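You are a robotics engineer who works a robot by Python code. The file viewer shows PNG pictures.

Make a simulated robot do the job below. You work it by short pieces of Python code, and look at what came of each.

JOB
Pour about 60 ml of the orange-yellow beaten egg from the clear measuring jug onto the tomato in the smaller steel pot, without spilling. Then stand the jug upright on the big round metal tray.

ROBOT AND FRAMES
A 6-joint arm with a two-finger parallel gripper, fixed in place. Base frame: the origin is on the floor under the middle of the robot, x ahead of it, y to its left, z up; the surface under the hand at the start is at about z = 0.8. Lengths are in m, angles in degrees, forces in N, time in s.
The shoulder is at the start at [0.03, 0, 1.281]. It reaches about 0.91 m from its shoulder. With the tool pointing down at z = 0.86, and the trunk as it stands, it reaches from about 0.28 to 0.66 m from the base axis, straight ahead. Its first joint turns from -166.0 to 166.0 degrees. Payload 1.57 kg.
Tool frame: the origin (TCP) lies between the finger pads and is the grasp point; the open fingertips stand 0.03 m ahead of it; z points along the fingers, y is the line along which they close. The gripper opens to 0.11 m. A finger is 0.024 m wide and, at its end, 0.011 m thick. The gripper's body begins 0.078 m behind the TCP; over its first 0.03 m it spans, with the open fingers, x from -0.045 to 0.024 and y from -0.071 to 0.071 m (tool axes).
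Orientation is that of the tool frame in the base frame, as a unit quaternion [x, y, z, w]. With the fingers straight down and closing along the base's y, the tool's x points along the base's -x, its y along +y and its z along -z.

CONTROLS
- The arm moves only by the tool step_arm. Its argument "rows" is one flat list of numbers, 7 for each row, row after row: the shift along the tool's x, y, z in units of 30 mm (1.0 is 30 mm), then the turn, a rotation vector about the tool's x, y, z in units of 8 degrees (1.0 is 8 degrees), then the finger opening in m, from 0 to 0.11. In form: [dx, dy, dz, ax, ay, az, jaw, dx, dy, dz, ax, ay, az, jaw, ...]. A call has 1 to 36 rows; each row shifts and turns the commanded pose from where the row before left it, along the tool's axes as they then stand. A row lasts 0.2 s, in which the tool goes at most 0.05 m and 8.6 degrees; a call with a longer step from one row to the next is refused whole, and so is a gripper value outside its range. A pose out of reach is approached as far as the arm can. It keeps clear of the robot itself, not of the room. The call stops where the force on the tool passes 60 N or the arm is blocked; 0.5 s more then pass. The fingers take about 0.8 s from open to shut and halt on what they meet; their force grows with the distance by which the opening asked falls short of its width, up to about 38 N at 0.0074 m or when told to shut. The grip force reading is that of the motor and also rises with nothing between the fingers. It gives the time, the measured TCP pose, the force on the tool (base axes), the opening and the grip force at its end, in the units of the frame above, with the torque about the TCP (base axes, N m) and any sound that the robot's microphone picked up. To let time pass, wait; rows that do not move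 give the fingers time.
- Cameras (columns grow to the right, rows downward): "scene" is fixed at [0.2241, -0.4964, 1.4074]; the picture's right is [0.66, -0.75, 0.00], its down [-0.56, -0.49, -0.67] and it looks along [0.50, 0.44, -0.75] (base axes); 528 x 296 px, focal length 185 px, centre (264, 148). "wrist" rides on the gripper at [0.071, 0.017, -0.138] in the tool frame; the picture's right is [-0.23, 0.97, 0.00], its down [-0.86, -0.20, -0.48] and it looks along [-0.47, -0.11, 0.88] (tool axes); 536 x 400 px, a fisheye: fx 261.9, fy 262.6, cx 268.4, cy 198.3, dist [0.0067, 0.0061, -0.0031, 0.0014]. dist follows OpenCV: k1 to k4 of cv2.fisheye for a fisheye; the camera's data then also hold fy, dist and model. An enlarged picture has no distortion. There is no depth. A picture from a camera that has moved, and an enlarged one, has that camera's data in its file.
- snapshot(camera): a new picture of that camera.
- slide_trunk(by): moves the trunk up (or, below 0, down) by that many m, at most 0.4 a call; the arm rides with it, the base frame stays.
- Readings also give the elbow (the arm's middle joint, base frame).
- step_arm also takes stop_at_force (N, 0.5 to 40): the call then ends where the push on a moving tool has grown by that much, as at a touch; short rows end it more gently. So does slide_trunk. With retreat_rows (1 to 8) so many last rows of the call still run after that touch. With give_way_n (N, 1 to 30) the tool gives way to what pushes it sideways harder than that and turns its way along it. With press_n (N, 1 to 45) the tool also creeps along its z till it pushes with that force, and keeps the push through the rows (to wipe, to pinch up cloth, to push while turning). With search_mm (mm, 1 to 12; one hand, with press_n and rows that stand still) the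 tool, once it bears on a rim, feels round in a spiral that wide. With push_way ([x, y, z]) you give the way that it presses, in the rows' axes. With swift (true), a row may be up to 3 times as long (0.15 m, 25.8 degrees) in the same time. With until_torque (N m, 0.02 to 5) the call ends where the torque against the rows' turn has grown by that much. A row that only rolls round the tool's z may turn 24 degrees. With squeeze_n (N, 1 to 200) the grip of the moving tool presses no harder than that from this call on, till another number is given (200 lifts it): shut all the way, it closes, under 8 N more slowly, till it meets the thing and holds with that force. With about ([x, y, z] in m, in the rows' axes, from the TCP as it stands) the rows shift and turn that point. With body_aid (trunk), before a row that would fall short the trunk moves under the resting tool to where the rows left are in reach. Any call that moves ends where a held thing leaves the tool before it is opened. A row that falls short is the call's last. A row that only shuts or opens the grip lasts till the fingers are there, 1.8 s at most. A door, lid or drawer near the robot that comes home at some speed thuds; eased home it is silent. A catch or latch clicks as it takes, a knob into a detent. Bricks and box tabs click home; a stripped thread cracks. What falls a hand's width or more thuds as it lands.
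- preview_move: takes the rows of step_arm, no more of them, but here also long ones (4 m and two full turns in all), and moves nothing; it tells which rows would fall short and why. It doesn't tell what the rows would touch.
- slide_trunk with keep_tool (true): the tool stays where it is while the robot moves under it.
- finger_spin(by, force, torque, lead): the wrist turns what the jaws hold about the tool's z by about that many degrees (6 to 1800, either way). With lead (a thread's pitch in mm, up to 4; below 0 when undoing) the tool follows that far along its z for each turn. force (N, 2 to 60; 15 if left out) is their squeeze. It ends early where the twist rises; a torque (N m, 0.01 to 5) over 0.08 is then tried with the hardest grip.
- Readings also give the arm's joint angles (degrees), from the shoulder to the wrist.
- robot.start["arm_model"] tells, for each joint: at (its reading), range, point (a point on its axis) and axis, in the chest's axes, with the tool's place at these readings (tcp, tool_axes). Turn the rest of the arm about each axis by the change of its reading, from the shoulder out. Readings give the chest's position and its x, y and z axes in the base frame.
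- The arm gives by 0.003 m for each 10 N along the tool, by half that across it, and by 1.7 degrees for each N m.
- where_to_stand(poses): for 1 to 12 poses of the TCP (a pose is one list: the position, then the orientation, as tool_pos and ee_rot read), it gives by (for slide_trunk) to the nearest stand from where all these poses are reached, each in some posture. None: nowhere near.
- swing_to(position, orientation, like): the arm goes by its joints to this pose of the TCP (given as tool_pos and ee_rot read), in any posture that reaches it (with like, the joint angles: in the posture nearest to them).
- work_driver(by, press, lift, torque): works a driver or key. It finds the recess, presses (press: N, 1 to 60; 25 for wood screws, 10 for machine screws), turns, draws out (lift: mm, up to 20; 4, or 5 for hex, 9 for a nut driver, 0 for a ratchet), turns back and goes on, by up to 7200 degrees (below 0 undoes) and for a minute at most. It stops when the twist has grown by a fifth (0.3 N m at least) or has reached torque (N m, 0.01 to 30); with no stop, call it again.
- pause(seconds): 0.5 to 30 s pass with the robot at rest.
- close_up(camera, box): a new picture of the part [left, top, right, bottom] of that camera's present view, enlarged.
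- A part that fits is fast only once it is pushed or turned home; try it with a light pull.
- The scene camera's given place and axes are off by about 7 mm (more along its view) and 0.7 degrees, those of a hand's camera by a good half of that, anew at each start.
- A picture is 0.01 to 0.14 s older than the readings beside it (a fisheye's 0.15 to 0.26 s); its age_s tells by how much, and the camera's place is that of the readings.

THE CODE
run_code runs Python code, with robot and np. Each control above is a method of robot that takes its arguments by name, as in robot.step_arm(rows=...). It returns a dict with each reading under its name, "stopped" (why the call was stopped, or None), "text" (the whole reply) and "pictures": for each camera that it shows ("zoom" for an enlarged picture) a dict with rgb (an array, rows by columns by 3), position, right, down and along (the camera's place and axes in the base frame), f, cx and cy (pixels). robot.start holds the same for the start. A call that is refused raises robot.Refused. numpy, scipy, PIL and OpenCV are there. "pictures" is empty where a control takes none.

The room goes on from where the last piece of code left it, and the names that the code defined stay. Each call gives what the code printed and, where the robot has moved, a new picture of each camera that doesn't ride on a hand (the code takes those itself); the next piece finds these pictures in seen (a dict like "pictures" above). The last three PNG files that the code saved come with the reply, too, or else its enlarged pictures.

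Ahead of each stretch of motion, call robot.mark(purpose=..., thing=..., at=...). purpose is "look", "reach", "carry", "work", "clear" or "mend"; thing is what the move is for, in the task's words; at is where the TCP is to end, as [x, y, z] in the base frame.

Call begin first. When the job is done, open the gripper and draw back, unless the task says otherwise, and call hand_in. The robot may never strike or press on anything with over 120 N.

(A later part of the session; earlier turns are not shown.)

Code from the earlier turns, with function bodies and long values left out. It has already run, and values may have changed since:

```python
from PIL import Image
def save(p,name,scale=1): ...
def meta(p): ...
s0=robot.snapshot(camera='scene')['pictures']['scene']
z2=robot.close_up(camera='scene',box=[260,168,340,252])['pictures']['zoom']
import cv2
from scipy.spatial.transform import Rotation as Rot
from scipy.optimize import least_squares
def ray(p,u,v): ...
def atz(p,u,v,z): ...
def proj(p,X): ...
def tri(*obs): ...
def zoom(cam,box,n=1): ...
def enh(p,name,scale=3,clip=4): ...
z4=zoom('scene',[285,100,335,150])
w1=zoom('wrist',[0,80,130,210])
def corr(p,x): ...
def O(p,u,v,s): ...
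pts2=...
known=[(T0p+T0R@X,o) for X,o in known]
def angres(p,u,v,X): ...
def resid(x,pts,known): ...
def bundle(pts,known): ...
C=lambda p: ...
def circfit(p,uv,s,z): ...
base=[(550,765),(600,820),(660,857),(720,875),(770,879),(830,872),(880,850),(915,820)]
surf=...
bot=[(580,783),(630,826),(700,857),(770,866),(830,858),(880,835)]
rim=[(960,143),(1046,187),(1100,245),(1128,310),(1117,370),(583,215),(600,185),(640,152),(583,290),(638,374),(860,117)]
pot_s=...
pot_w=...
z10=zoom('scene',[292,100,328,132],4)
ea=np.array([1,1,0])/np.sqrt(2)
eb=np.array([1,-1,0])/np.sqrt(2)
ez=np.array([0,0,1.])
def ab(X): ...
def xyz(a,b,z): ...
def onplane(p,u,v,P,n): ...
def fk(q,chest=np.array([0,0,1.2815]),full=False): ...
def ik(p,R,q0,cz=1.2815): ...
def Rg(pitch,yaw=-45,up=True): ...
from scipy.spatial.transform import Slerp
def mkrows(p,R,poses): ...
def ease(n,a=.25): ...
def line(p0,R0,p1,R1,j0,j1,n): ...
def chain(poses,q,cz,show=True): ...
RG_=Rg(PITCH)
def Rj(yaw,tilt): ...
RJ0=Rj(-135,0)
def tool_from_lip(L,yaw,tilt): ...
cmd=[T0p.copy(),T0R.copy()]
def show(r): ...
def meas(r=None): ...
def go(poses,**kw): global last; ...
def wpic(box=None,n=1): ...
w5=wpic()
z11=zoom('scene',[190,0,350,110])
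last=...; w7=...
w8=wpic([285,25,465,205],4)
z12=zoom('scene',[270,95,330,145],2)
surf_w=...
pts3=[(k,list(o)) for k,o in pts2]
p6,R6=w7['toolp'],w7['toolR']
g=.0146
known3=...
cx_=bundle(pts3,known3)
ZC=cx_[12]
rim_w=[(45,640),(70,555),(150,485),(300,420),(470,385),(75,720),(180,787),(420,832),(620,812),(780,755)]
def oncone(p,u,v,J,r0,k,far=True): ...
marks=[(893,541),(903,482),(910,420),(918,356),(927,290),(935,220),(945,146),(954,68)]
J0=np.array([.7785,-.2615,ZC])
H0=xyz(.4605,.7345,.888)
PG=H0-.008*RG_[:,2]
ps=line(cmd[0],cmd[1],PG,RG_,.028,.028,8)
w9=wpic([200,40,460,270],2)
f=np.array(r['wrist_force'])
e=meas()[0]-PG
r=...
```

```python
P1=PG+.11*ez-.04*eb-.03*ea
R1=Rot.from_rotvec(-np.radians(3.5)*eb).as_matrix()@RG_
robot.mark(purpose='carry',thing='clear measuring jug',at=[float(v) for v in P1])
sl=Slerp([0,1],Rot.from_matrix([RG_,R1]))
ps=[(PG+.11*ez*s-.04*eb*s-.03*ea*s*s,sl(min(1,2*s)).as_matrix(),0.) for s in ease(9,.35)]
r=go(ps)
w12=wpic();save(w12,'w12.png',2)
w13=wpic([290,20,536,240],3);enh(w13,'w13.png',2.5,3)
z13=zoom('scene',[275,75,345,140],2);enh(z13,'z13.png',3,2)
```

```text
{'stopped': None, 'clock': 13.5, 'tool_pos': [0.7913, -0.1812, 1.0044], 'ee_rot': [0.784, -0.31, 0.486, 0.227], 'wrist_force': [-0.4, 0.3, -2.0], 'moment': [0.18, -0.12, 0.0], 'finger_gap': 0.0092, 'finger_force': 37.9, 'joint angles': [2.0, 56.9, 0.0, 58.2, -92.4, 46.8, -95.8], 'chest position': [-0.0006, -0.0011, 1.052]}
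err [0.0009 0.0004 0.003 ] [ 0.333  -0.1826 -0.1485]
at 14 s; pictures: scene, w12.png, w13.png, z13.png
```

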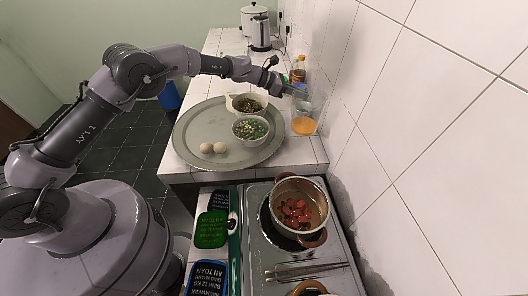

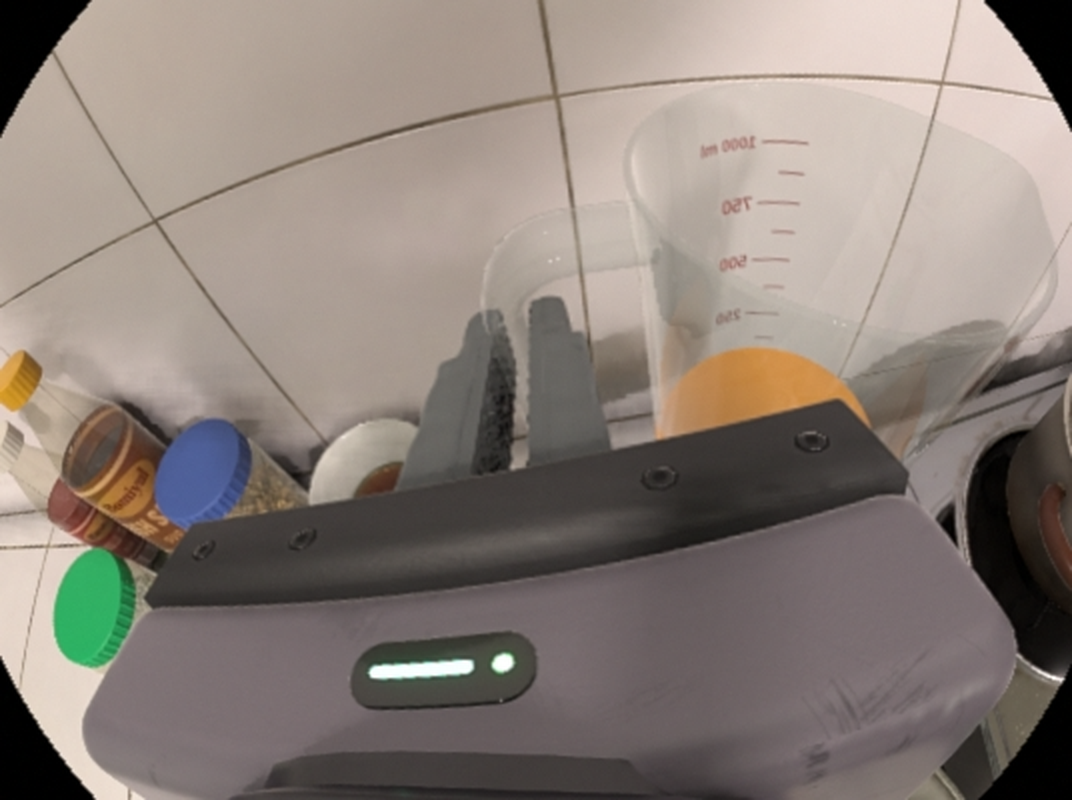

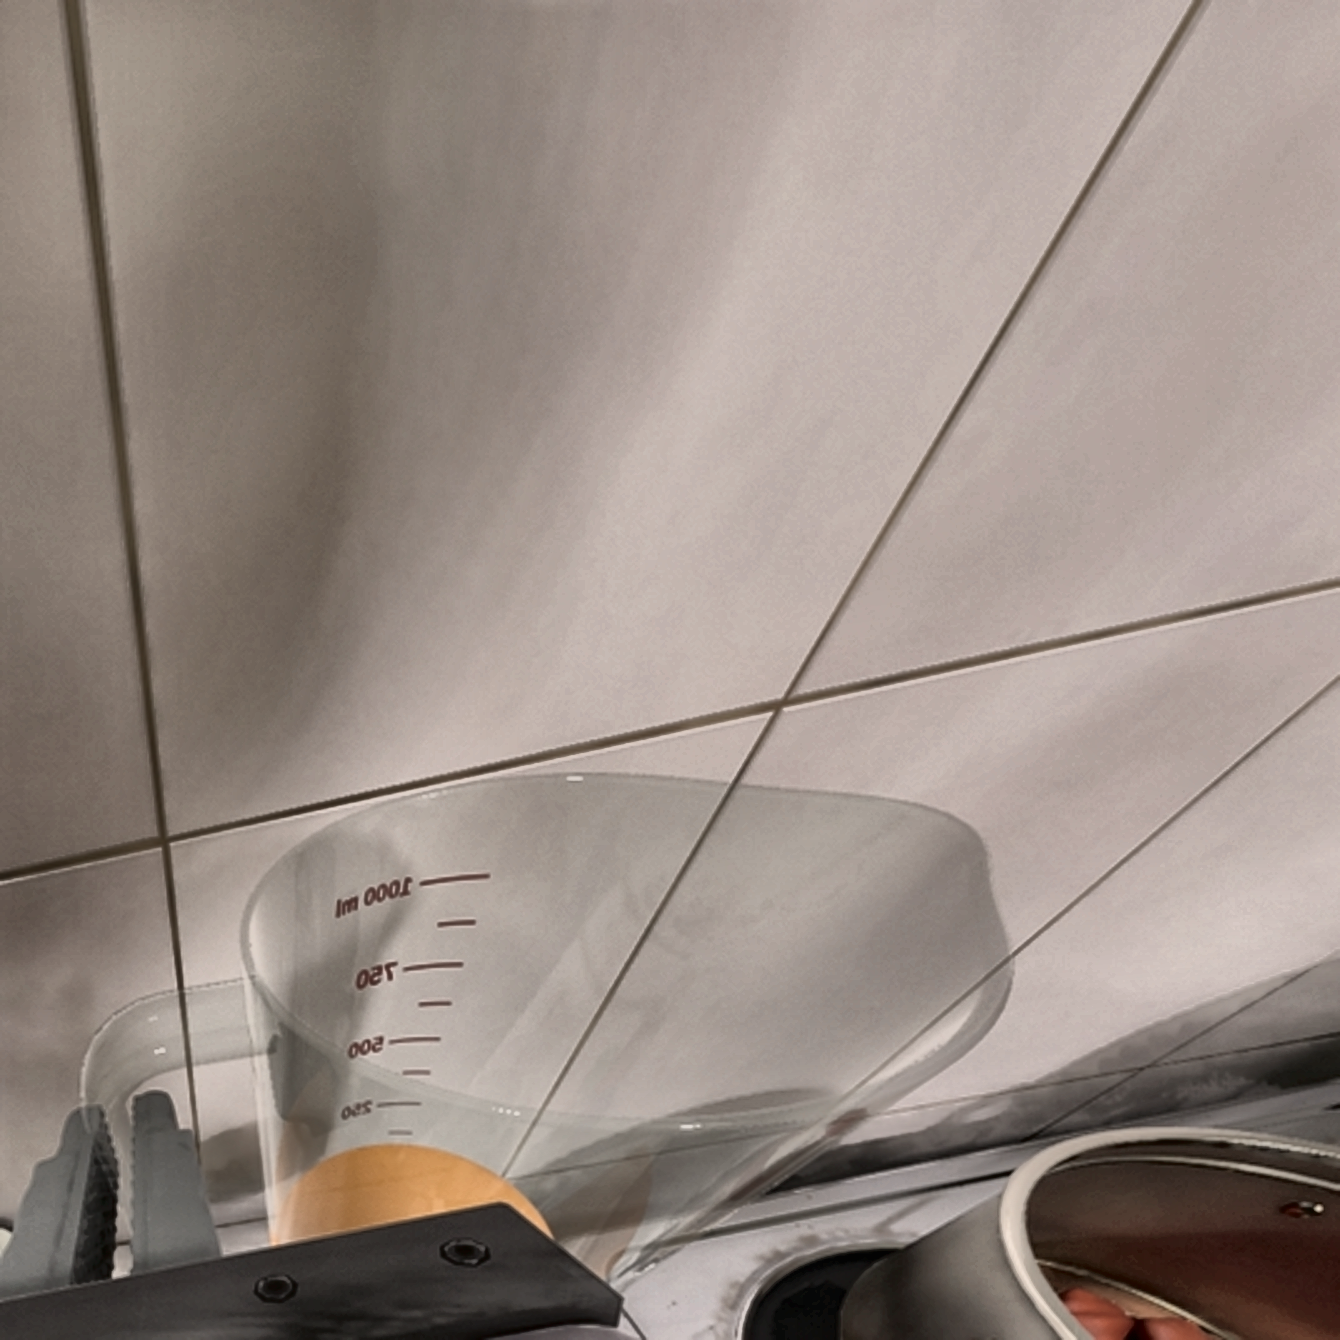

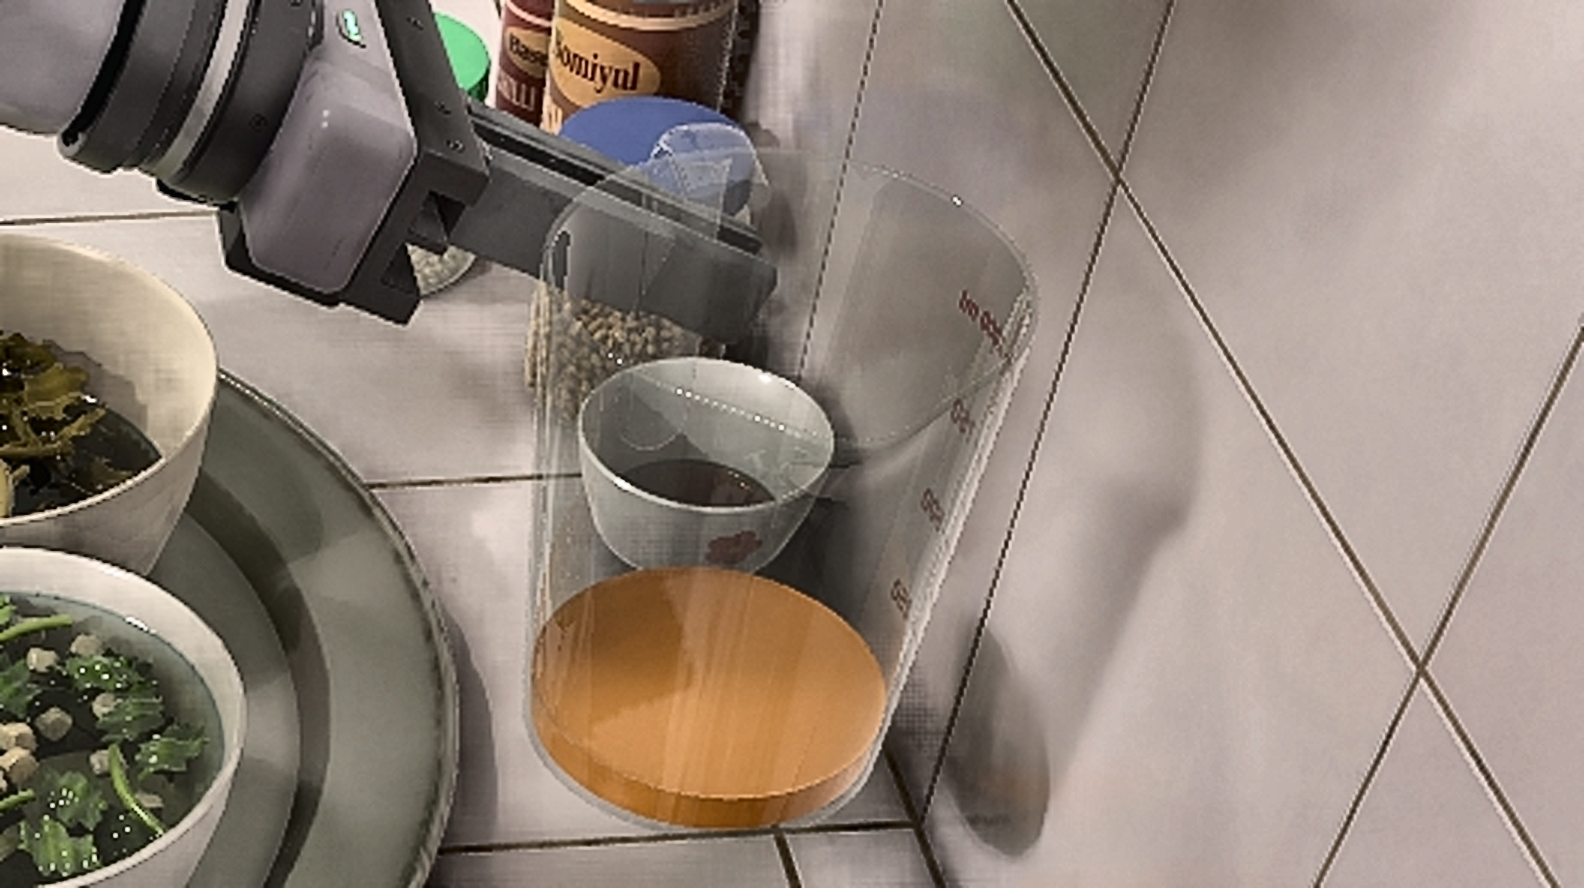

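```python
w14=wpic([330,55,440,200],3);save(w14,'w14.png',2.5)
rimA=[(w8,2.5,rim_w+[(600,377),(700,386),(800,397),(900,406),(950,419),(985,441),(1000,465),(990,505),(965,550),(950,610)]),
      (z4,3,rim+[(940,494),(820,461),(730,425),(1020,455)]),
      (w9,2,[(358,370),(380,300),(470,215),(640,151),(820,118),(950,114),(1060,121)])]
rimA[0]=(w8,2.5,[p for p in rimA[0][2] if p not in [(75,720),(180,787),(420,832),(620,812),(780,755)]])
rimB=[(w13,2.5,[(239,935),(270,865),(350,815),(440,788),(575,772),(700,780),(850,795),(930,807),(975,832),(990,880),(1014,965)]),
      (z13,3,[(547,240),(580,195),(650,161),(800,151),(890,170),(960,199),(1020,252),(1039,300),(1020,362),(950,415),(880,448),(770,425),(690,397)])]
mkA=[(w7,2.5,marks,[(853,542),(825,489),(862,423),(831,367),(872,295),(836,233),(883,153),(842,86)]),
     (w9,2,[None,(642,597),(655,551),(667,503),(680,452),(694,396),(711,335),(729,269)],[None,(580,601),(615,553),(594,511),(634,456),(609,406),(657,341),(628,284)])]
mkB=[(w13,2.5,[(412,1133),(421,1104),(430,1072),(440,1039),(451,1003),(463,964),(475,922),(489,876)],[(388,1133),(377,1105),(403,1072),(389,1042),(419,1003),(404,969),(438,924),(420,884)])]
def rimres(p,u,v,P,R,sh):
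    r0,k,H,s,w=sh[:5];o,d=ray(p,u,v);o=R.T@(o-P);d=R.T@d;X=o+d*(H-o[2])/d[2];ph=np.arctan2(X[1],X[0])
    return np.hypot(*X[:2])-(r0+k*H+s*np.exp(-(ph/w)**2))
def circres(p,u,v,P,z,rr):
    X=atz(p,u,v,P[2]+z);return np.hypot(*(X-P)[:2])-rr
nb=len(cx_)
def jres(y):
    x=y[:nb];sh=y[nb:nb+8];h=y[nb+8:nb+16];A=y[nb+16:nb+19];B=y[nb+19:nb+25];hl,tw=y[nb+25:nb+27]
    out=[resid(x,pts3,known3)]
    PA=np.array([A[0],A[1],x[12]]);RA=Rot.from_euler('z',A[2]).as_matrix();PB=B[:3];RB=Rot.from_rotvec(B[3:]).as_matrix()@RJ0
    for (P,R,rims,mks) in ((PA,RA,rimA,mkA),(PB,RB,rimB,mkB)):
        for p,s,uv in rims:
            q=corr(p,x);out.append([rimres(q,u/s,v/s,P,R,sh)/.0007 for u,v in uv])
        for p,s,rr,ll in mks:
            q=corr(p,x)
            for i in range(8):
                for uv,ph in ((rr[i],sh[5]),(ll[i],sh[6+(i%2)])):
                    if uv is None: continue
                    r_=sh[0]+sh[1]*h[i];X=P+R@np.array([r_*np.cos(ph),r_*np.sin(ph),h[i]]);out.append(angres(q,uv[0]/s,uv[1]/s,X)/.002)
    q=corr(z4,x)
    out.append([circres(q,u/3,v/3,PA,.001,sh[0])/.001 for u,v in base])
    out.append([circres(q,u/3,v/3,PA,hl,sh[0]+sh[1]*hl-tw)/.0007 for u,v in surf])
    q=corr(w7,x);out.append([circres(q,u/2.5,v/2.5,PA,hl,sh[0]+sh[1]*hl-tw)/.0005 for u,v in surf_w])
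    return np.concatenate(out)
y0=np.r_[cx_,.05,.068,.146,.011,.3,1.2,1.45,1.6,[.02,.036,.052,.067,.082,.096,.11,.123],.7785,-.2615,np.radians(-135),J0+P1-PG,0,0,0,.018,.002]
sol=least_squares(jres,y0,loss='soft_l1',x_scale=.01,max_nfev=40);y=sol.x
print(sol.cost,len(sol.fun),np.abs(sol.fun).max())
print('cam',y[:13]);print('shape',y[nb:nb+8]);print('marks',y[nb+8:nb+16]);print('A',y[nb+16:nb+18],np.degrees(y[nb+18]));print('B',y[nb+19:nb+22],ab(np.degrees(y[nb+22:nb+25])));print('level,wall',y[nb+25:])
sh=y[nb:nb+8];h=y[nb+8:nb+16];hl,tw=y[nb+25:]
vol=lambda z0,z1,ri,k:np.pi*((ri+k*z1)**3-(ri+k*z0)**3)/(3*k)*1e6
print([round(vol(h[i],h[i+1],sh[0]-tw,sh[1]),1) for i in range(7)], 'start',125-vol(hl,h[0],sh[0]-tw,sh[1]))
```

```text
56.70804640456966 443 2.369501548456912
cam [-0.0028  0.0029 -0.0035 -0.0003  0.0097 -0.0065 -0.0069  0.0026  0.002
 -0.0018  0.0025  0.0005  0.7979]
shape [0.0496 0.0706 0.1464 0.0114 0.3107 1.186  1.3642 1.497 ]
marks [0.0234 0.0397 0.0552 0.0696 0.0837 0.0974 0.1105 0.1233]
A [ 0.7785 -0.2616] -134.06312632480814
B [ 0.7265 -0.2553  0.9106] [ 0.1239 -0.7675  1.2423]
level,wall [0.0181 0.0019]
[np.float64(127.9), np.float64(126.3), np.float64(122.9), np.float64(125.2), np.float64(125.1), np.float64(125.2), np.float64(125.2)] start 85.08572249460735
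at 14 s; pictures: w14.png
```

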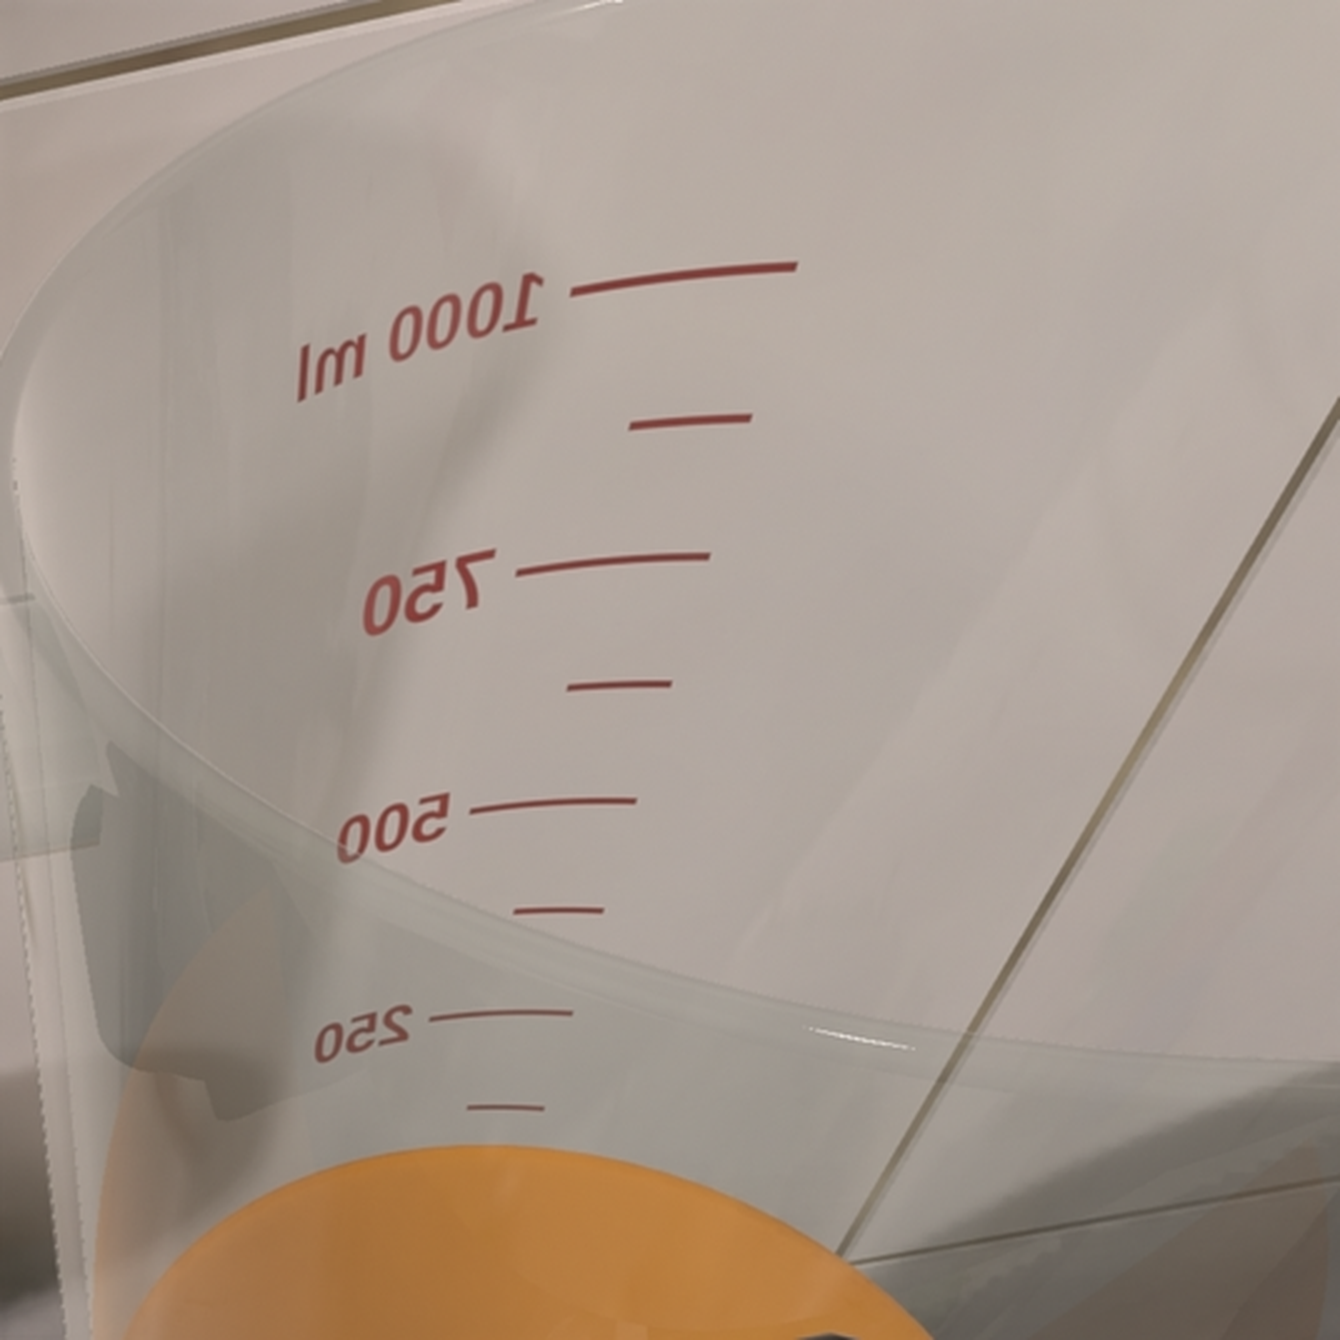

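```python
cx_=y[:nb].copy();ZC=cx_[12]
PB=y[nb+19:nb+22];RB=Rot.from_rotvec(y[nb+22:nb+25]).as_matrix()@RJ0
pm,Rm=meas();gp=RB.T@(pm-PB);gR=RB.T@Rm;print(gp,gR)
r0,kk,HJ=sh[:3];RI=r0-tw;ZF=.005
LIP=np.array([r0+kk*HJ+sh[3]-.001,0,HJ])
def V_of(up,c,zf=None,ri=None):
    zf=ZF if zf is None else zf;ri=RI if ri is None else ri
    z=np.linspace(zf,HJ,1201);z=(z[1:]+z[:-1])/2;dz=z[1]-z[0];r=ri+kk*z;s=max(np.hypot(up[0],up[1]),2e-3)
    t=np.clip((c-up[2]*z)/s/r,-1,1);return float(np.sum(r*r*(np.arccos(-t)+t*np.sqrt(1-t*t)))*dz*1e6)
for t in range(64,86,1):
    up=Rj(0,t).T@ez;print(t,[round(V_of(up,up@L),1) for L in (LIP-[.001,0,0],np.array([RI+kk*HJ,0,HJ]),np.array([RI+kk*.115,0,.115]))])
for z in (.89,.895,.9): print('pot',z,circfit(z2,pot_s,3,z)[0],circfit(w1,pot_w,2,z)[0])
POT=np.array([.467,-.4105,.894])
ph=np.linspace(-np.pi,np.pi,48,endpoint=False)
JP=np.array([[(rr:=r0+kk*z+sh[3]*np.exp(-(a/sh[4])**2)*max(0,(z-.11)/.0364)**2)*np.cos(a),rr*np.sin(a),z] for z in np.linspace(0,HJ,30) for a in ph])
FP=np.array([[x,y_,z] for x in (-.012,.012) for y_ in (-.017,.017) for z in (.03,)]+[[x,y_,-.078] for x in (-.045,.024) for y_ in (-.071,.071)])
def jugpose(P,R): Rq=R@gR.T;return P-Rq@gp,Rq
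def clear(P,R):
    pj,rj=jugpose(P,R);X=pj+JP@rj.T;F=P+FP@R.T
    d=np.hypot(*(X-POT)[:,:2].T);c=np.hypot(np.maximum(0,d-.089),np.maximum(0,X[:,2]-POT[2])).min()
    c2=np.hypot(np.maximum(0,d-.125),np.maximum(0,X[:,2]-POT[2]+.012)).min()
    return np.round([.8-(np.r_[X,F]@eb).max(),c,c2,X[:,2].min()],3)
pj,rj=jugpose(*cmd);L0=pj+rj@LIP;print(L0)
YAW=-178;T1=63
LP=np.array([.480,-.408,.945])
off=Rot.from_matrix(Rj(-134,0).T@rj).as_rotvec()
path2=[]
for s in ease(24,.3):
    t=T1*s**1.5;yw=-134+(YAW+134)*s;R=Rj(yw,t)@Rot.from_rotvec(off*(1-s)).as_matrix()
    L=L0+(LP-L0)*s;L[2]=L0[2]+(LP[2]-L0[2])*s**2.5
    path2.append((L+R@(gp-LIP),R@gR,0.))
for P,R,j in path2: print(clear(P,R),end=' ')
q=chain(path2[::3],last['joint angles'],1.052)
print(robot.preview_move(rows=mkrows(*cmd,path2+[(*tool_from_lip(LP-.03*ez,YAW,83),0)]))['text'])
```

```text
[-0.0971 -0.0047  0.0951] [[-0.0272  0.9989  0.0394]
 [ 0.4233 -0.0242  0.9057]
 [ 0.9056  0.0413 -0.4222]]
64 [179.5, 297.1, 163.4]
65 [161.9, 277.1, 152.0]
66 [145.0, 257.5, 140.9]
67 [128.9, 238.4, 130.1]
68 [113.5, 219.8, 119.7]
69 [98.9, 201.8, 109.7]
70 [85.1, 184.2, 100.0]
71 [72.1, 167.3, 90.6]
72 [60.0, 150.9, 81.6]
73 [48.8, 135.1, 72.9]
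74 [38.5, 119.9, 64.6]
75 [29.3, 105.3, 56.6]
76 [21.1, 91.3, 49.0]
77 [14.1, 78.0, 41.8]
78 [8.4, 65.4, 35.0]
79 [4.1, 53.6, 28.7]
80 [1.3, 42.6, 22.7]
81 [0.1, 32.4, 17.3]
82 [0.0, 23.2, 12.3]
83 [0.0, 15.0, 8.0]
84 [0.0, 8.1, 4.3]
85 [0.0, 2.8, 1.5]
pot 0.89 [ 0.469  -0.4118  0.0889] [ 0.4679 -0.418   0.0902]
pot 0.895 [ 0.4666 -0.4126  0.0881] [ 0.468  -0.4122  0.0891]
pot 0.9 [ 0.4642 -0.4134  0.0872] [ 0.4681 -0.4063  0.088 ]
[ 0.6791 -0.3052  1.0561]
[0.046 0.162 0.129 0.907] [0.046 0.16  0.126 0.908] [0.046 0.157 0.123 0.908] [0.047 0.152 0.119 0.909] [0.047 0.147 0.114 0.91 ] [0.048 0.141 0.108 0.91 ] [0.049 0.135 0.102 0.91 ] [0.05  0.129 0.096 0.91 ] [0.051 0.123 0.091 0.91 ] [0.052 0.117 0.087 0.909] [0.048 0.111 0.082 0.909] [0.044 0.104 0.077 0.908] [0.041 0.098 0.072 0.907] [0.039 0.09  0.067 0.907] [0.035 0.082 0.062 0.906] [0.031 0.073 0.055 0.905] [0.027 0.064 0.049 0.903] [0.025 0.055 0.043 0.902] [0.023 0.047 0.037 0.901] [0.022 0.04  0.033 0.9  ] [0.022 0.035 0.029 0.899] [0.022 0.031 0.027 0.898] [0.022 0.029 0.025 0.897] [0.022 0.028 0.025 0.897] 0 [  2.  57.   0.  58. -93.  47. -95.] 0.0 [0.43  0.687 1.001]
1 [  3.  57.   0.  58. -93.  49. -95.] 0.0 [0.418 0.691 1.005]
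2 [  4.  56.   0.  57. -91.  52. -92.] 0.0 [0.391 0.7   1.017]
3 [  7.  54.   0.  59. -91.  53. -83.] 0.0 [0.353 0.712 1.037]
4 [ 10.  50.   0.  63. -94.  52. -68.] 0.0 [0.306 0.722 1.057]
5 [  14.   45.    0.   72. -102.   51.  -45.] 0.0 [0.247 0.726 1.071]
6 [  18.   41.    0.   83. -115.   52.  -18.] 0.0 [0.186 0.719 1.075]
7 [  20.   39.    0.   90. -123.   55.   -3.] 0.0 [0.15  0.71  1.072]
every row is in reach
at 14 s; pictures: scene
```

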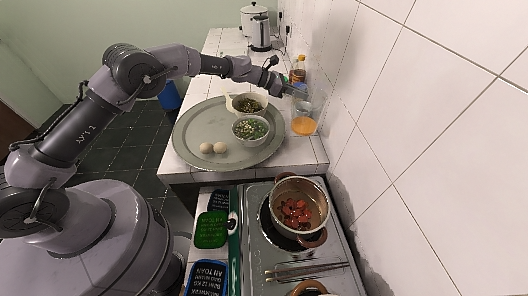

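```python
YAW=-176
LP=np.array([.480,-.408,.943])
path2=[]
for s in ease(24,.3):
    t=T1*s**1.5;yw=-134+(YAW+134)*s;R=Rj(yw,t)@Rot.from_rotvec(off*(1-s)).as_matrix()
    L=L0+(LP-L0)*s;L[2]=L0[2]+(LP[2]-L0[2])*s**2.5
    path2.append((L+R@(gp-LIP),R@gR,0.))
robot.mark(purpose='carry',thing='clear measuring jug',at=[float(v) for v in path2[-1][0]])
r=go(path2)
w15=wpic();save(w15,'w15.png',2)
w16=wpic([330,55,440,200],2)
w17=wpic([340,130,510,270],2);save(w17,'w17.png',2.5)
pj,rj=jugpose(*meas());u=proj(C(s0),pj+rj@np.array([.03,0,.075]))[0];print(u)
BOX=[int(u[0]-44),int(u[1]-25),int(u[0]+44),int(u[1]+25)]
z14=zoom('scene',BOX,2);save(z14,'z14.png',3)
```

```text
{'stopped': None, 'clock': 18.7, 'tool_pos': [0.601, -0.3954, 1.0714], 'ee_rot': [-0.345, 0.702, -0.623, -0.007], 'wrist_force': [-0.3, -1.2, -2.6], 'moment': [-0.03, -0.03, 0.0], 'finger_gap': 0.0092, 'finger_force': 38.1, 'joint angles': [21.2, 37.3, 0.0, 93.2, -128.0, 54.5, 3.1], 'chest position': [-0.0005, -0.0012, 1.052]}
err [-0.0005  0.0003  0.0026] [-0.278   0.1542  0.0067]
[316.9342 169.1648]
at 19 s; pictures: scene, w15.png, w17.png, z14.png
```

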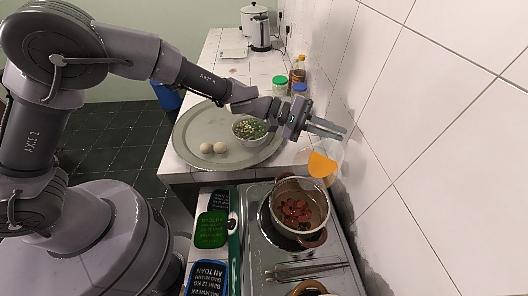

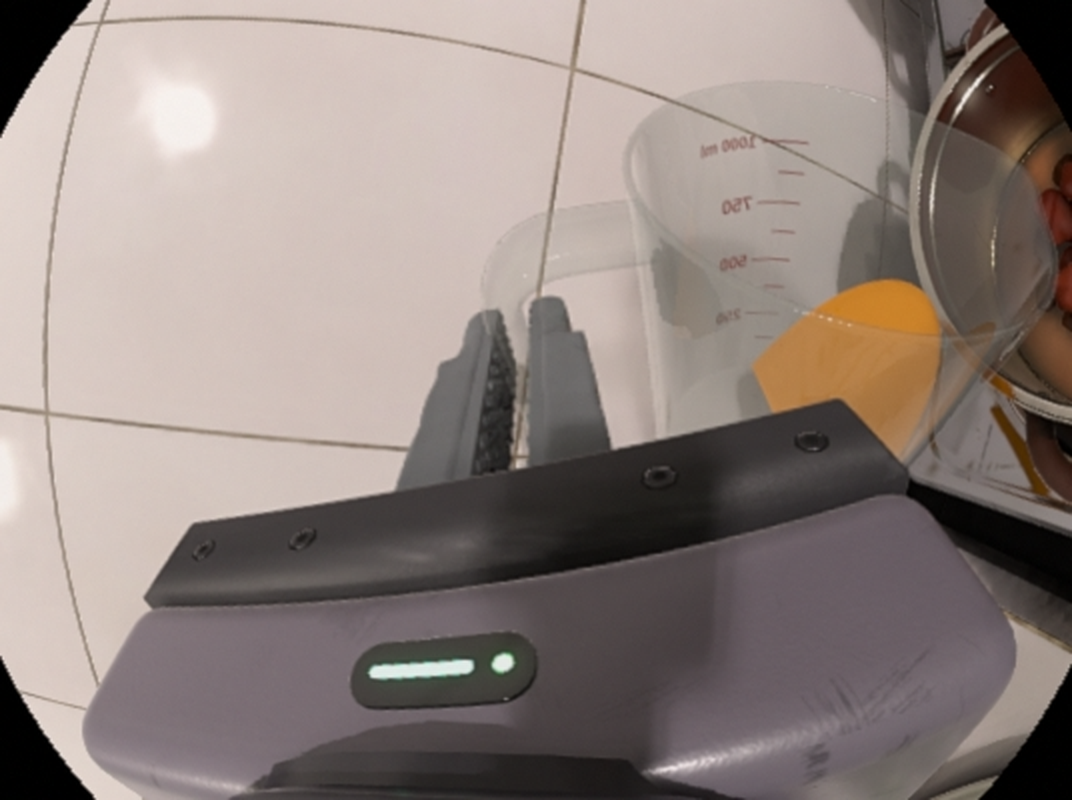

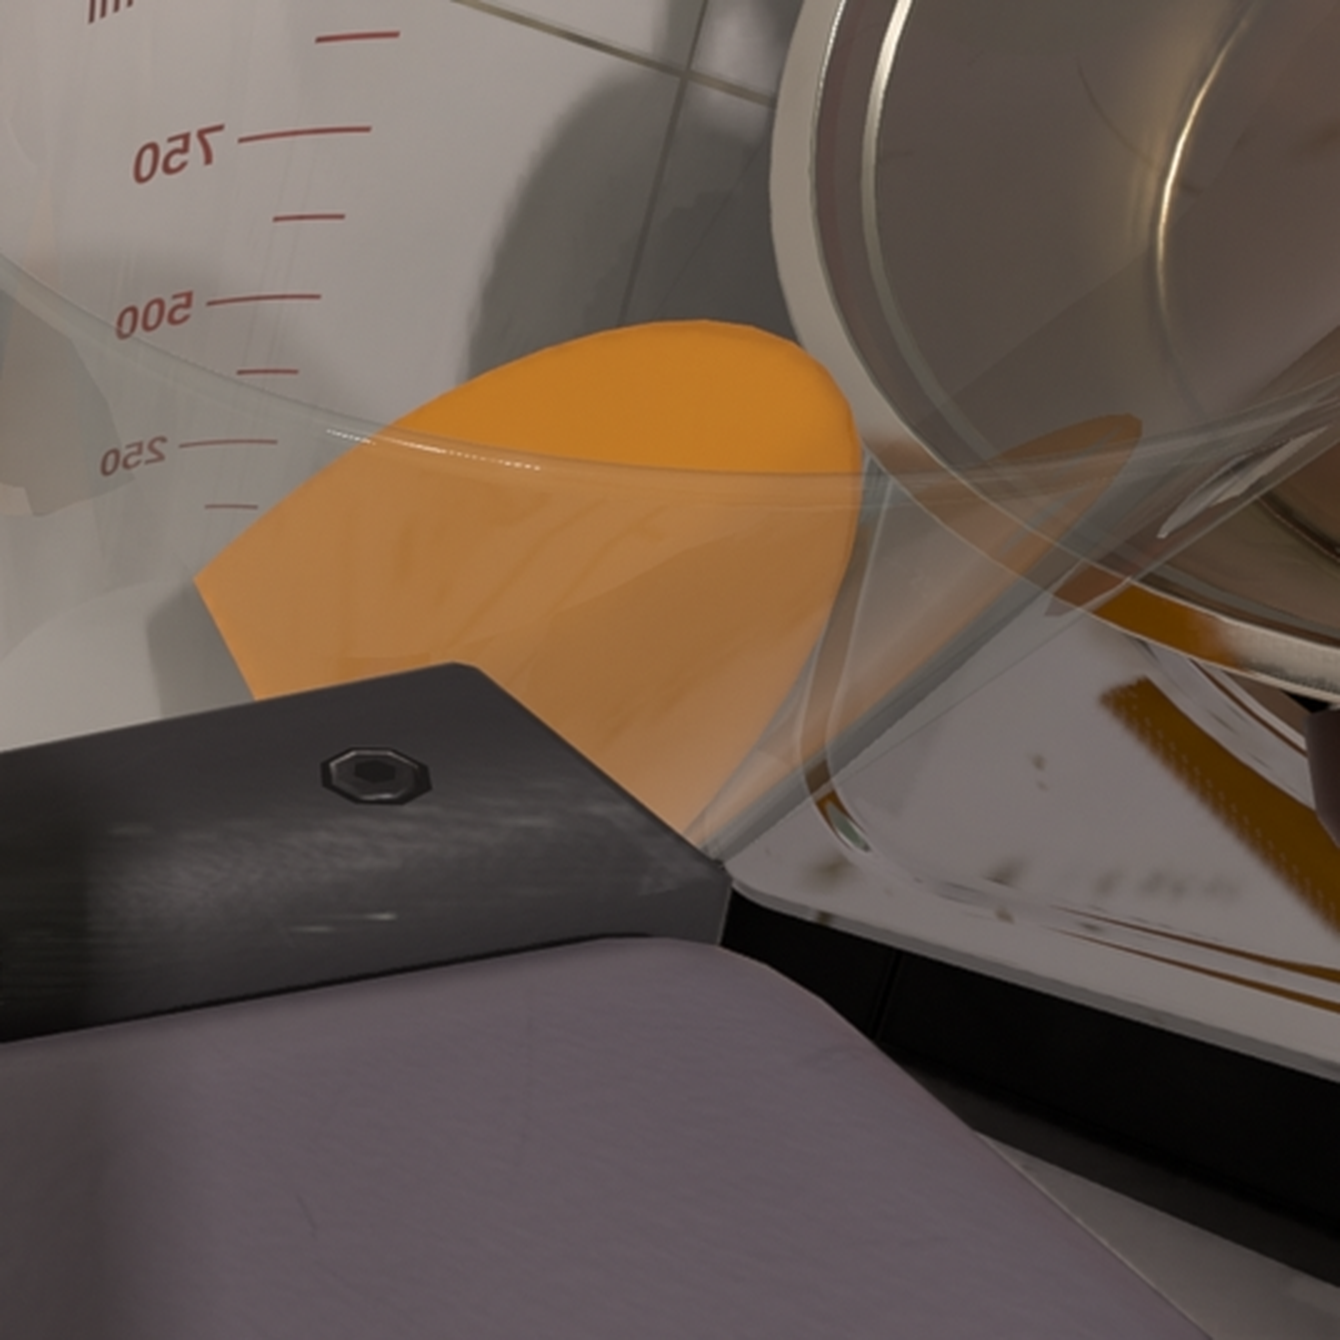

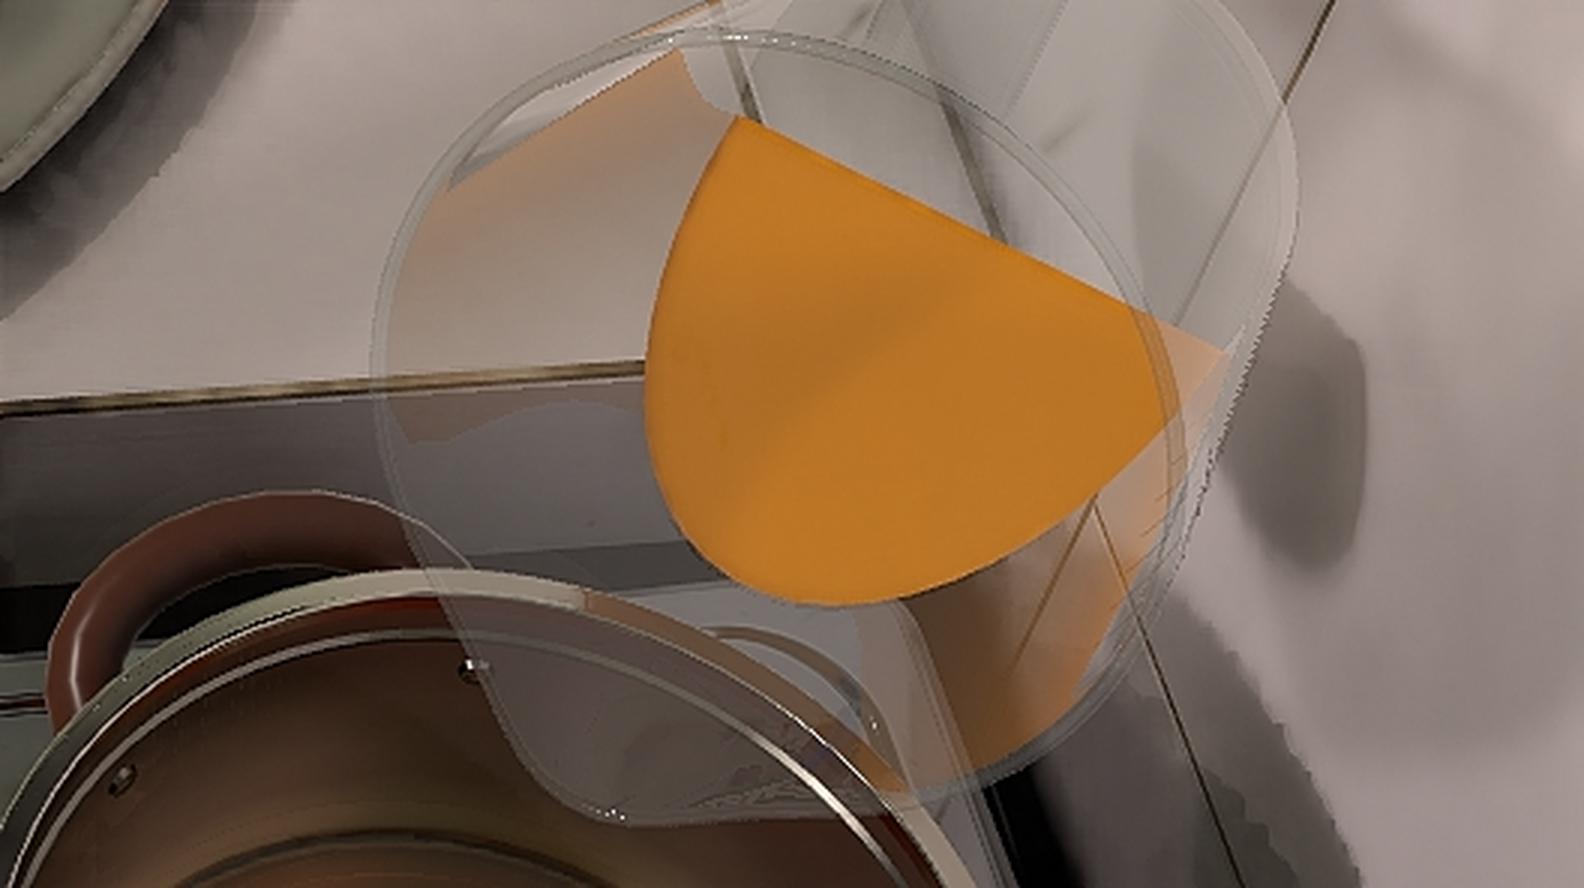

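```python
from scipy import ndimage as ndi
def redmarks(p):
    a=np.asarray(p['rgb'],float);m=(a[...,0]-a[...,1]>14)&(a[...,1]-a[...,2]<14)&(a[...,0]/a[...,1]>1.17)
    l,n=ndi.label(m);o=[]
    for i,s in enumerate(ndi.find_objects(l)):
        w=s[1].stop-s[1].start;hh=s[0].stop-s[0].start
        if w>25 and w>3*hh:o.append(ndi.center_of_mass(l==i+1)[::-1])
    return np.array(o)
print(redmarks(w14),redmarks(w16))
rimC=[(z14,3,[(371,360),(398,230),(470,125),(580,55),(720,28),(860,48),(1000,122),(1110,240),(1178,400),(1172,590),(1100,715),(1000,785),(850,815),(700,824),(620,825),(560,800),(510,745),(440,610),(390,480)])]
liqC=[(z14,3,[(738,115),(690,195),(657,290),(644,390),(655,480),(695,552),(760,594),(840,606),(930,590),(1030,544),(1120,476),(1226,352)]),
      (w17,2.5,[(194,581),(280,502),(400,420),(520,359),(620,328),(700,320),(770,332),(825,368),(856,425),(856,530),(825,635),(770,730)])]
chC=[(z14,3,[(738,115),(860,174),(1000,242),(1120,301),(1226,352)]),(w17,2.5,[(194,581),(225,640),(254,698)])]
pB_,RB_=w13['toolp'],w13['toolR'];pC_,RC_=w17['toolp'],w17['toolR']
def liqpt(q,u,v,P,R,zl): return R.T@(atz(q,u,v,zl)-P)
def poseC(y):
    B=y[nb+19:nb+25];PB=B[:3];RB=Rot.from_rotvec(B[3:]).as_matrix()@RJ0
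    D=Rot.from_rotvec(y[-3:]).as_matrix()@RC_@RB_.T
    return pC_+y[-6:-3]+D@(PB-pB_),D@RB
def jres2(y):
    out=[jres(y),y[-6:-3]/.0008,y[-3:]/.002];x=y[:nb];sh=y[nb:nb+8];tw=y[nb+26];zl,zf=y[nb+27:nb+29]
    P,R=poseC(y)
    for p,s,uv in rimC: q=corr(p,x);out.append([rimres(q,u/s,v/s,P,R,sh)/.0005 for u,v in uv])
    for p,s,uv in liqC:
        q=corr(p,x);X=np.array([liqpt(q,u/s,v/s,P,R,zl) for u,v in uv]);out.append((np.hypot(X[:,0],X[:,1])-(sh[0]-tw+sh[1]*X[:,2]))/.0004)
    for p,s,uv in chC:
        q=corr(p,x);X=np.array([liqpt(q,u/s,v/s,P,R,zl) for u,v in uv]);out.append((X[:,2]-zf)/.0005)
    return np.concatenate(out)
sol2=least_squares(jres2,np.r_[y,.932,.005,np.zeros(6)],loss='soft_l1',x_scale=.01,max_nfev=40);y2=sol2.x
print(sol2.cost,len(sol2.fun),np.round(sol2.fun[-57:],1))
print('cam',y2[:13]);print('shape',y2[nb:nb+8]);print('marks',y2[nb+8:nb+16]);print('B',y2[nb+19:nb+22],ab(np.degrees(y2[nb+22:nb+25])));print('level,wall,zl,zf',y2[nb+25:])
sh=y2[nb:nb+8];h=y2[nb+8:nb+16];hl,tw,zl,ZF=y2[nb+25:nb+29];r0,kk,HJ=sh[:3];RI=r0-tw
P,R=poseC(y2);up=R.T@ez;print('up',up,np.degrees(np.arccos(up[2])),'V tilt',V_of(up,zl-P[2]),'V upright',vol(ZF,hl,RI,kk),'by marks',125-vol(hl,h[0],RI,kk),[round(vol(ZF,hh,RI,kk)) for hh in h],'lip',P+R@LIP)
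```

```text
[[273.2135 110.2135]
 [276.4545 167.9864]
 [244.4984 224.4756]
 [247.7707 273.6943]
 [220.3412 321.0853]
 [222.8333 364.0093]
 [199.1513 405.1261]
 [201.5    442.5172]] [[271.9443 109.7495]
 [275.8482 167.3973]
 [245.2125 223.7844]
 [247.8176 272.9497]
 [221.2863 320.6089]
 [222.8852 363.2459]
 [202.371  404.6129]
 [201.9524 442.0635]]
68.27942977170142 500 [ 0.2 -1.2  3.6  0.1  0.4  0.4 -0.3 -0.   0.1 -0.1  0.   0.6  0.3 -0.5
 -0.6  0.4  1.3  1.  -0.9 -0.6  0.   0.1  0.7  1.4 -1.1 -0.1  1.   0.2
 -0.3  0.1  0.2 -0.1 -0.3 -0.3  0.1  0.3  0.3 -0.7  0.6  0.1  0.4  0.3
  0.1 -0.1 -0.4 -0.6 -0.7  0.   0.2  1.1  0.5 -0.1 -0.3 -0.9 -0.2  0.2
  0. ]
cam [-0.0026  0.0027 -0.0033  0.0001  0.0102 -0.0066 -0.007   0.0024  0.0018
 -0.0023  0.0029  0.0007  0.7981]
shape [0.05   0.0679 0.1462 0.0116 0.3159 1.1958 1.374  1.5065]
marks [0.0228 0.0391 0.0547 0.0691 0.0833 0.097  0.1102 0.123 ]
B [ 0.7265 -0.2552  0.9108] [ 0.3249 -0.815   0.2781]
level,wall,zl,zf [ 0.0178  0.0022  0.9375  0.0057  0.0002 -0.001   0.0029  0.0002  0.0007
  0.0008]
up [-0.8889 -0.0122  0.458 ] 62.7434045687522 V tilt 92.10199076913224 V upright 89.72767387776992 by marks 86.86797988406451 [128, 256, 383, 505, 631, 755, 880, 1005] lip [ 0.4794 -0.4095  0.9492]
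at 19 s; pictures: none, as the robot has not moved
```

```python
cx_=y2[:nb].copy();ZC=cx_[12]
gp_old,gR_old=gp.copy(),gR.copy()
gp=R.T@(pC_-P);gR=R.T@RC_
LIP=np.array([r0+kk*HJ+sh[3]-.001,0,HJ])
def outline(p,thr):
    a=cv2.GaussianBlur(np.asarray(p['rgb'],'float32'),(0,0),.8);s=(a[...,0]-a[...,2])/(a[...,0]+5)
    m=(s>thr)&(a[...,0]>110)&(a[...,1]/(a[...,0]+1)>.52)
    m=ndi.binary_opening(m,iterations=2);l,n=ndi.label(m);m=ndi.binary_fill_holes(l==1+np.argmax(ndi.sum(m,l,range(1,n+1))))
    c=max(cv2.findContours(cv2.resize(m.astype('uint8'),None,fx=4,fy=4,interpolation=cv2.INTER_NEAREST),cv2.RETR_EXTERNAL,cv2.CHAIN_APPROX_NONE)[0],key=len)[::16,0]
    return (c+.5)/4
def modelout(P,R,zl):
    up=R.T@ez;c=zl-P[2];a=np.linspace(-np.pi,np.pi,720);e=up[0]*np.cos(a)+up[1]*np.sin(a);z=(c-RI*e)/(up[2]+kk*e);ok=(z>ZF)&(z<HJ);r=RI+kk*z
    return P+np.stack([r*np.cos(a),r*np.sin(a),z],1)[ok]@R.T
def estV(p,thr,pose,name=None,s=2):
    P,R=pose;q=C(p);uv=outline(p,thr);up=R.T@ez
    D=np.array([ray(q,u,v)[1] for u,v in uv]);o=q['position']
    def dist(zl):
        X=(o+D*((zl-o[2])/D[:,2])[:,None]-P)@R;rr=np.hypot(X[:,0],X[:,1])
        d1=np.abs(rr-(RI+kk*X[:,2]));d2=np.abs(X[:,2]-ZF);return np.minimum(d1,d2),X
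    zb=(P+R@np.array([RI,0,ZF]))[2];zs=zb+np.arange(.003,.05,.00005)
    cs=[np.mean(np.minimum(dist(z)[0],.0015)**2) for z in zs];zl=zs[np.argmin(cs)]
    if name:
        im=cv2.resize(np.asarray(p['rgb']).astype('uint8'),None,fx=s,fy=s,interpolation=cv2.INTER_CUBIC)
        cv2.polylines(im,[np.round(proj(q,modelout(P,R,zl))*s).astype('int32')],True,(0,0,255),1);Image.fromarray(im).save(name)
    return round(V_of(up,zl-P[2]),1),round(float(zl-(P+R@LIP)[2]),4),round(float(np.sqrt(min(cs))),5)
print('before',estV(z14,.55,jugpose(*meas())),estV(w17,.36,jugpose(*meas())))
def state(P,R):
    pj,rj=jugpose(P,R);return pj+rj@LIP,np.degrees(np.arccos(rj[2,2])),rj[2,1]
print(state(*cmd),state(*meas()))
def tilt_to(ts,Ls):
    pj,rj=jugpose(*cmd);t0=np.degrees(np.arccos(rj[2,2]));off=Rot.from_matrix(Rj(YAW,t0).T@rj).as_rotvec();ps=[]
    for i,(t,L) in enumerate(zip(ts,Ls)):
        R=Rj(YAW,t)@Rot.from_rotvec(off*max(0,1-(i+1)/4)).as_matrix();ps.append((L+R@(gp-LIP),R@gR,0.))
    return ps
def check(tag):
    pose=jugpose(*meas());w=wpic([340,130,510,270],1);z=zoom('scene',[265,150,350,222],1)
    print(state(*meas()),'scene',estV(z,.58,pose,f'z{tag}.png',3),'wrist',estV(w,.36,pose,f'w{tag}.png',2));return z,w
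La,ta,_=state(*cmd);Lb=np.array([.480,-.409,.924])
ts=np.r_[63.7,65,66.5,68,69,69.8,70.4,71,71.5,72,72.5,73,73.5]
ps=tilt_to(ts,[La+(Lb-La)*(t-ta)/(73.5-ta) for t in ts]);print([clear(P,R) for P,R,j in ps[::3]])
robot.mark(purpose='work',thing='beaten egg',at=[float(v) for v in ps[-1][0]])
r=go(ps)
zA,wA=check('A')
```

```text
before (90.4, -0.0117, 0.00042) (93.1, -0.0113, 0.0008)
(array([ 0.48  , -0.4084,  0.9459]), np.float64(62.91766848864978), np.float64(-0.016899171043631697)) (array([ 0.4796, -0.4095,  0.9489]), np.float64(62.7434045687522), np.float64(-0.012236963229585942))
[array([0.025, 0.028, 0.026, 0.898]), array([0.026, 0.027, 0.027, 0.9  ]), array([0.027, 0.025, 0.027, 0.901]), array([0.027, 0.024, 0.027, 0.902]), array([0.028, 0.023, 0.027, 0.903])]
{'stopped': None, 'clock': 21.5, 'tool_pos': [0.5771, -0.3961, 1.0684], 'ee_rot': [-0.287, 0.699, -0.652, 0.057], 'wrist_force': [-0.1, -0.4, -2.5], 'moment': [0.02, 0.01, 0.01], 'finger_gap': 0.0092, 'finger_force': 38.2, 'joint angles': [22.7, 35.6, 0.0, 101.3, -141.9, 60.3, 22.5], 'chest position': [-0.0006, -0.0013, 1.052]}
err [-0.0005  0.0015  0.0014] [-0.089   0.3301 -0.0983]
(array([ 0.4799, -0.4105,  0.9259]), np.float64(73.16452073190489), np.float64(0.0011534411611422105)) scene (47.4, 0.0014, 0.00128) wrist (75.7, 0.0058, 0.00132)
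at 22 s; pictures: scene, zA.png, wA.png
```

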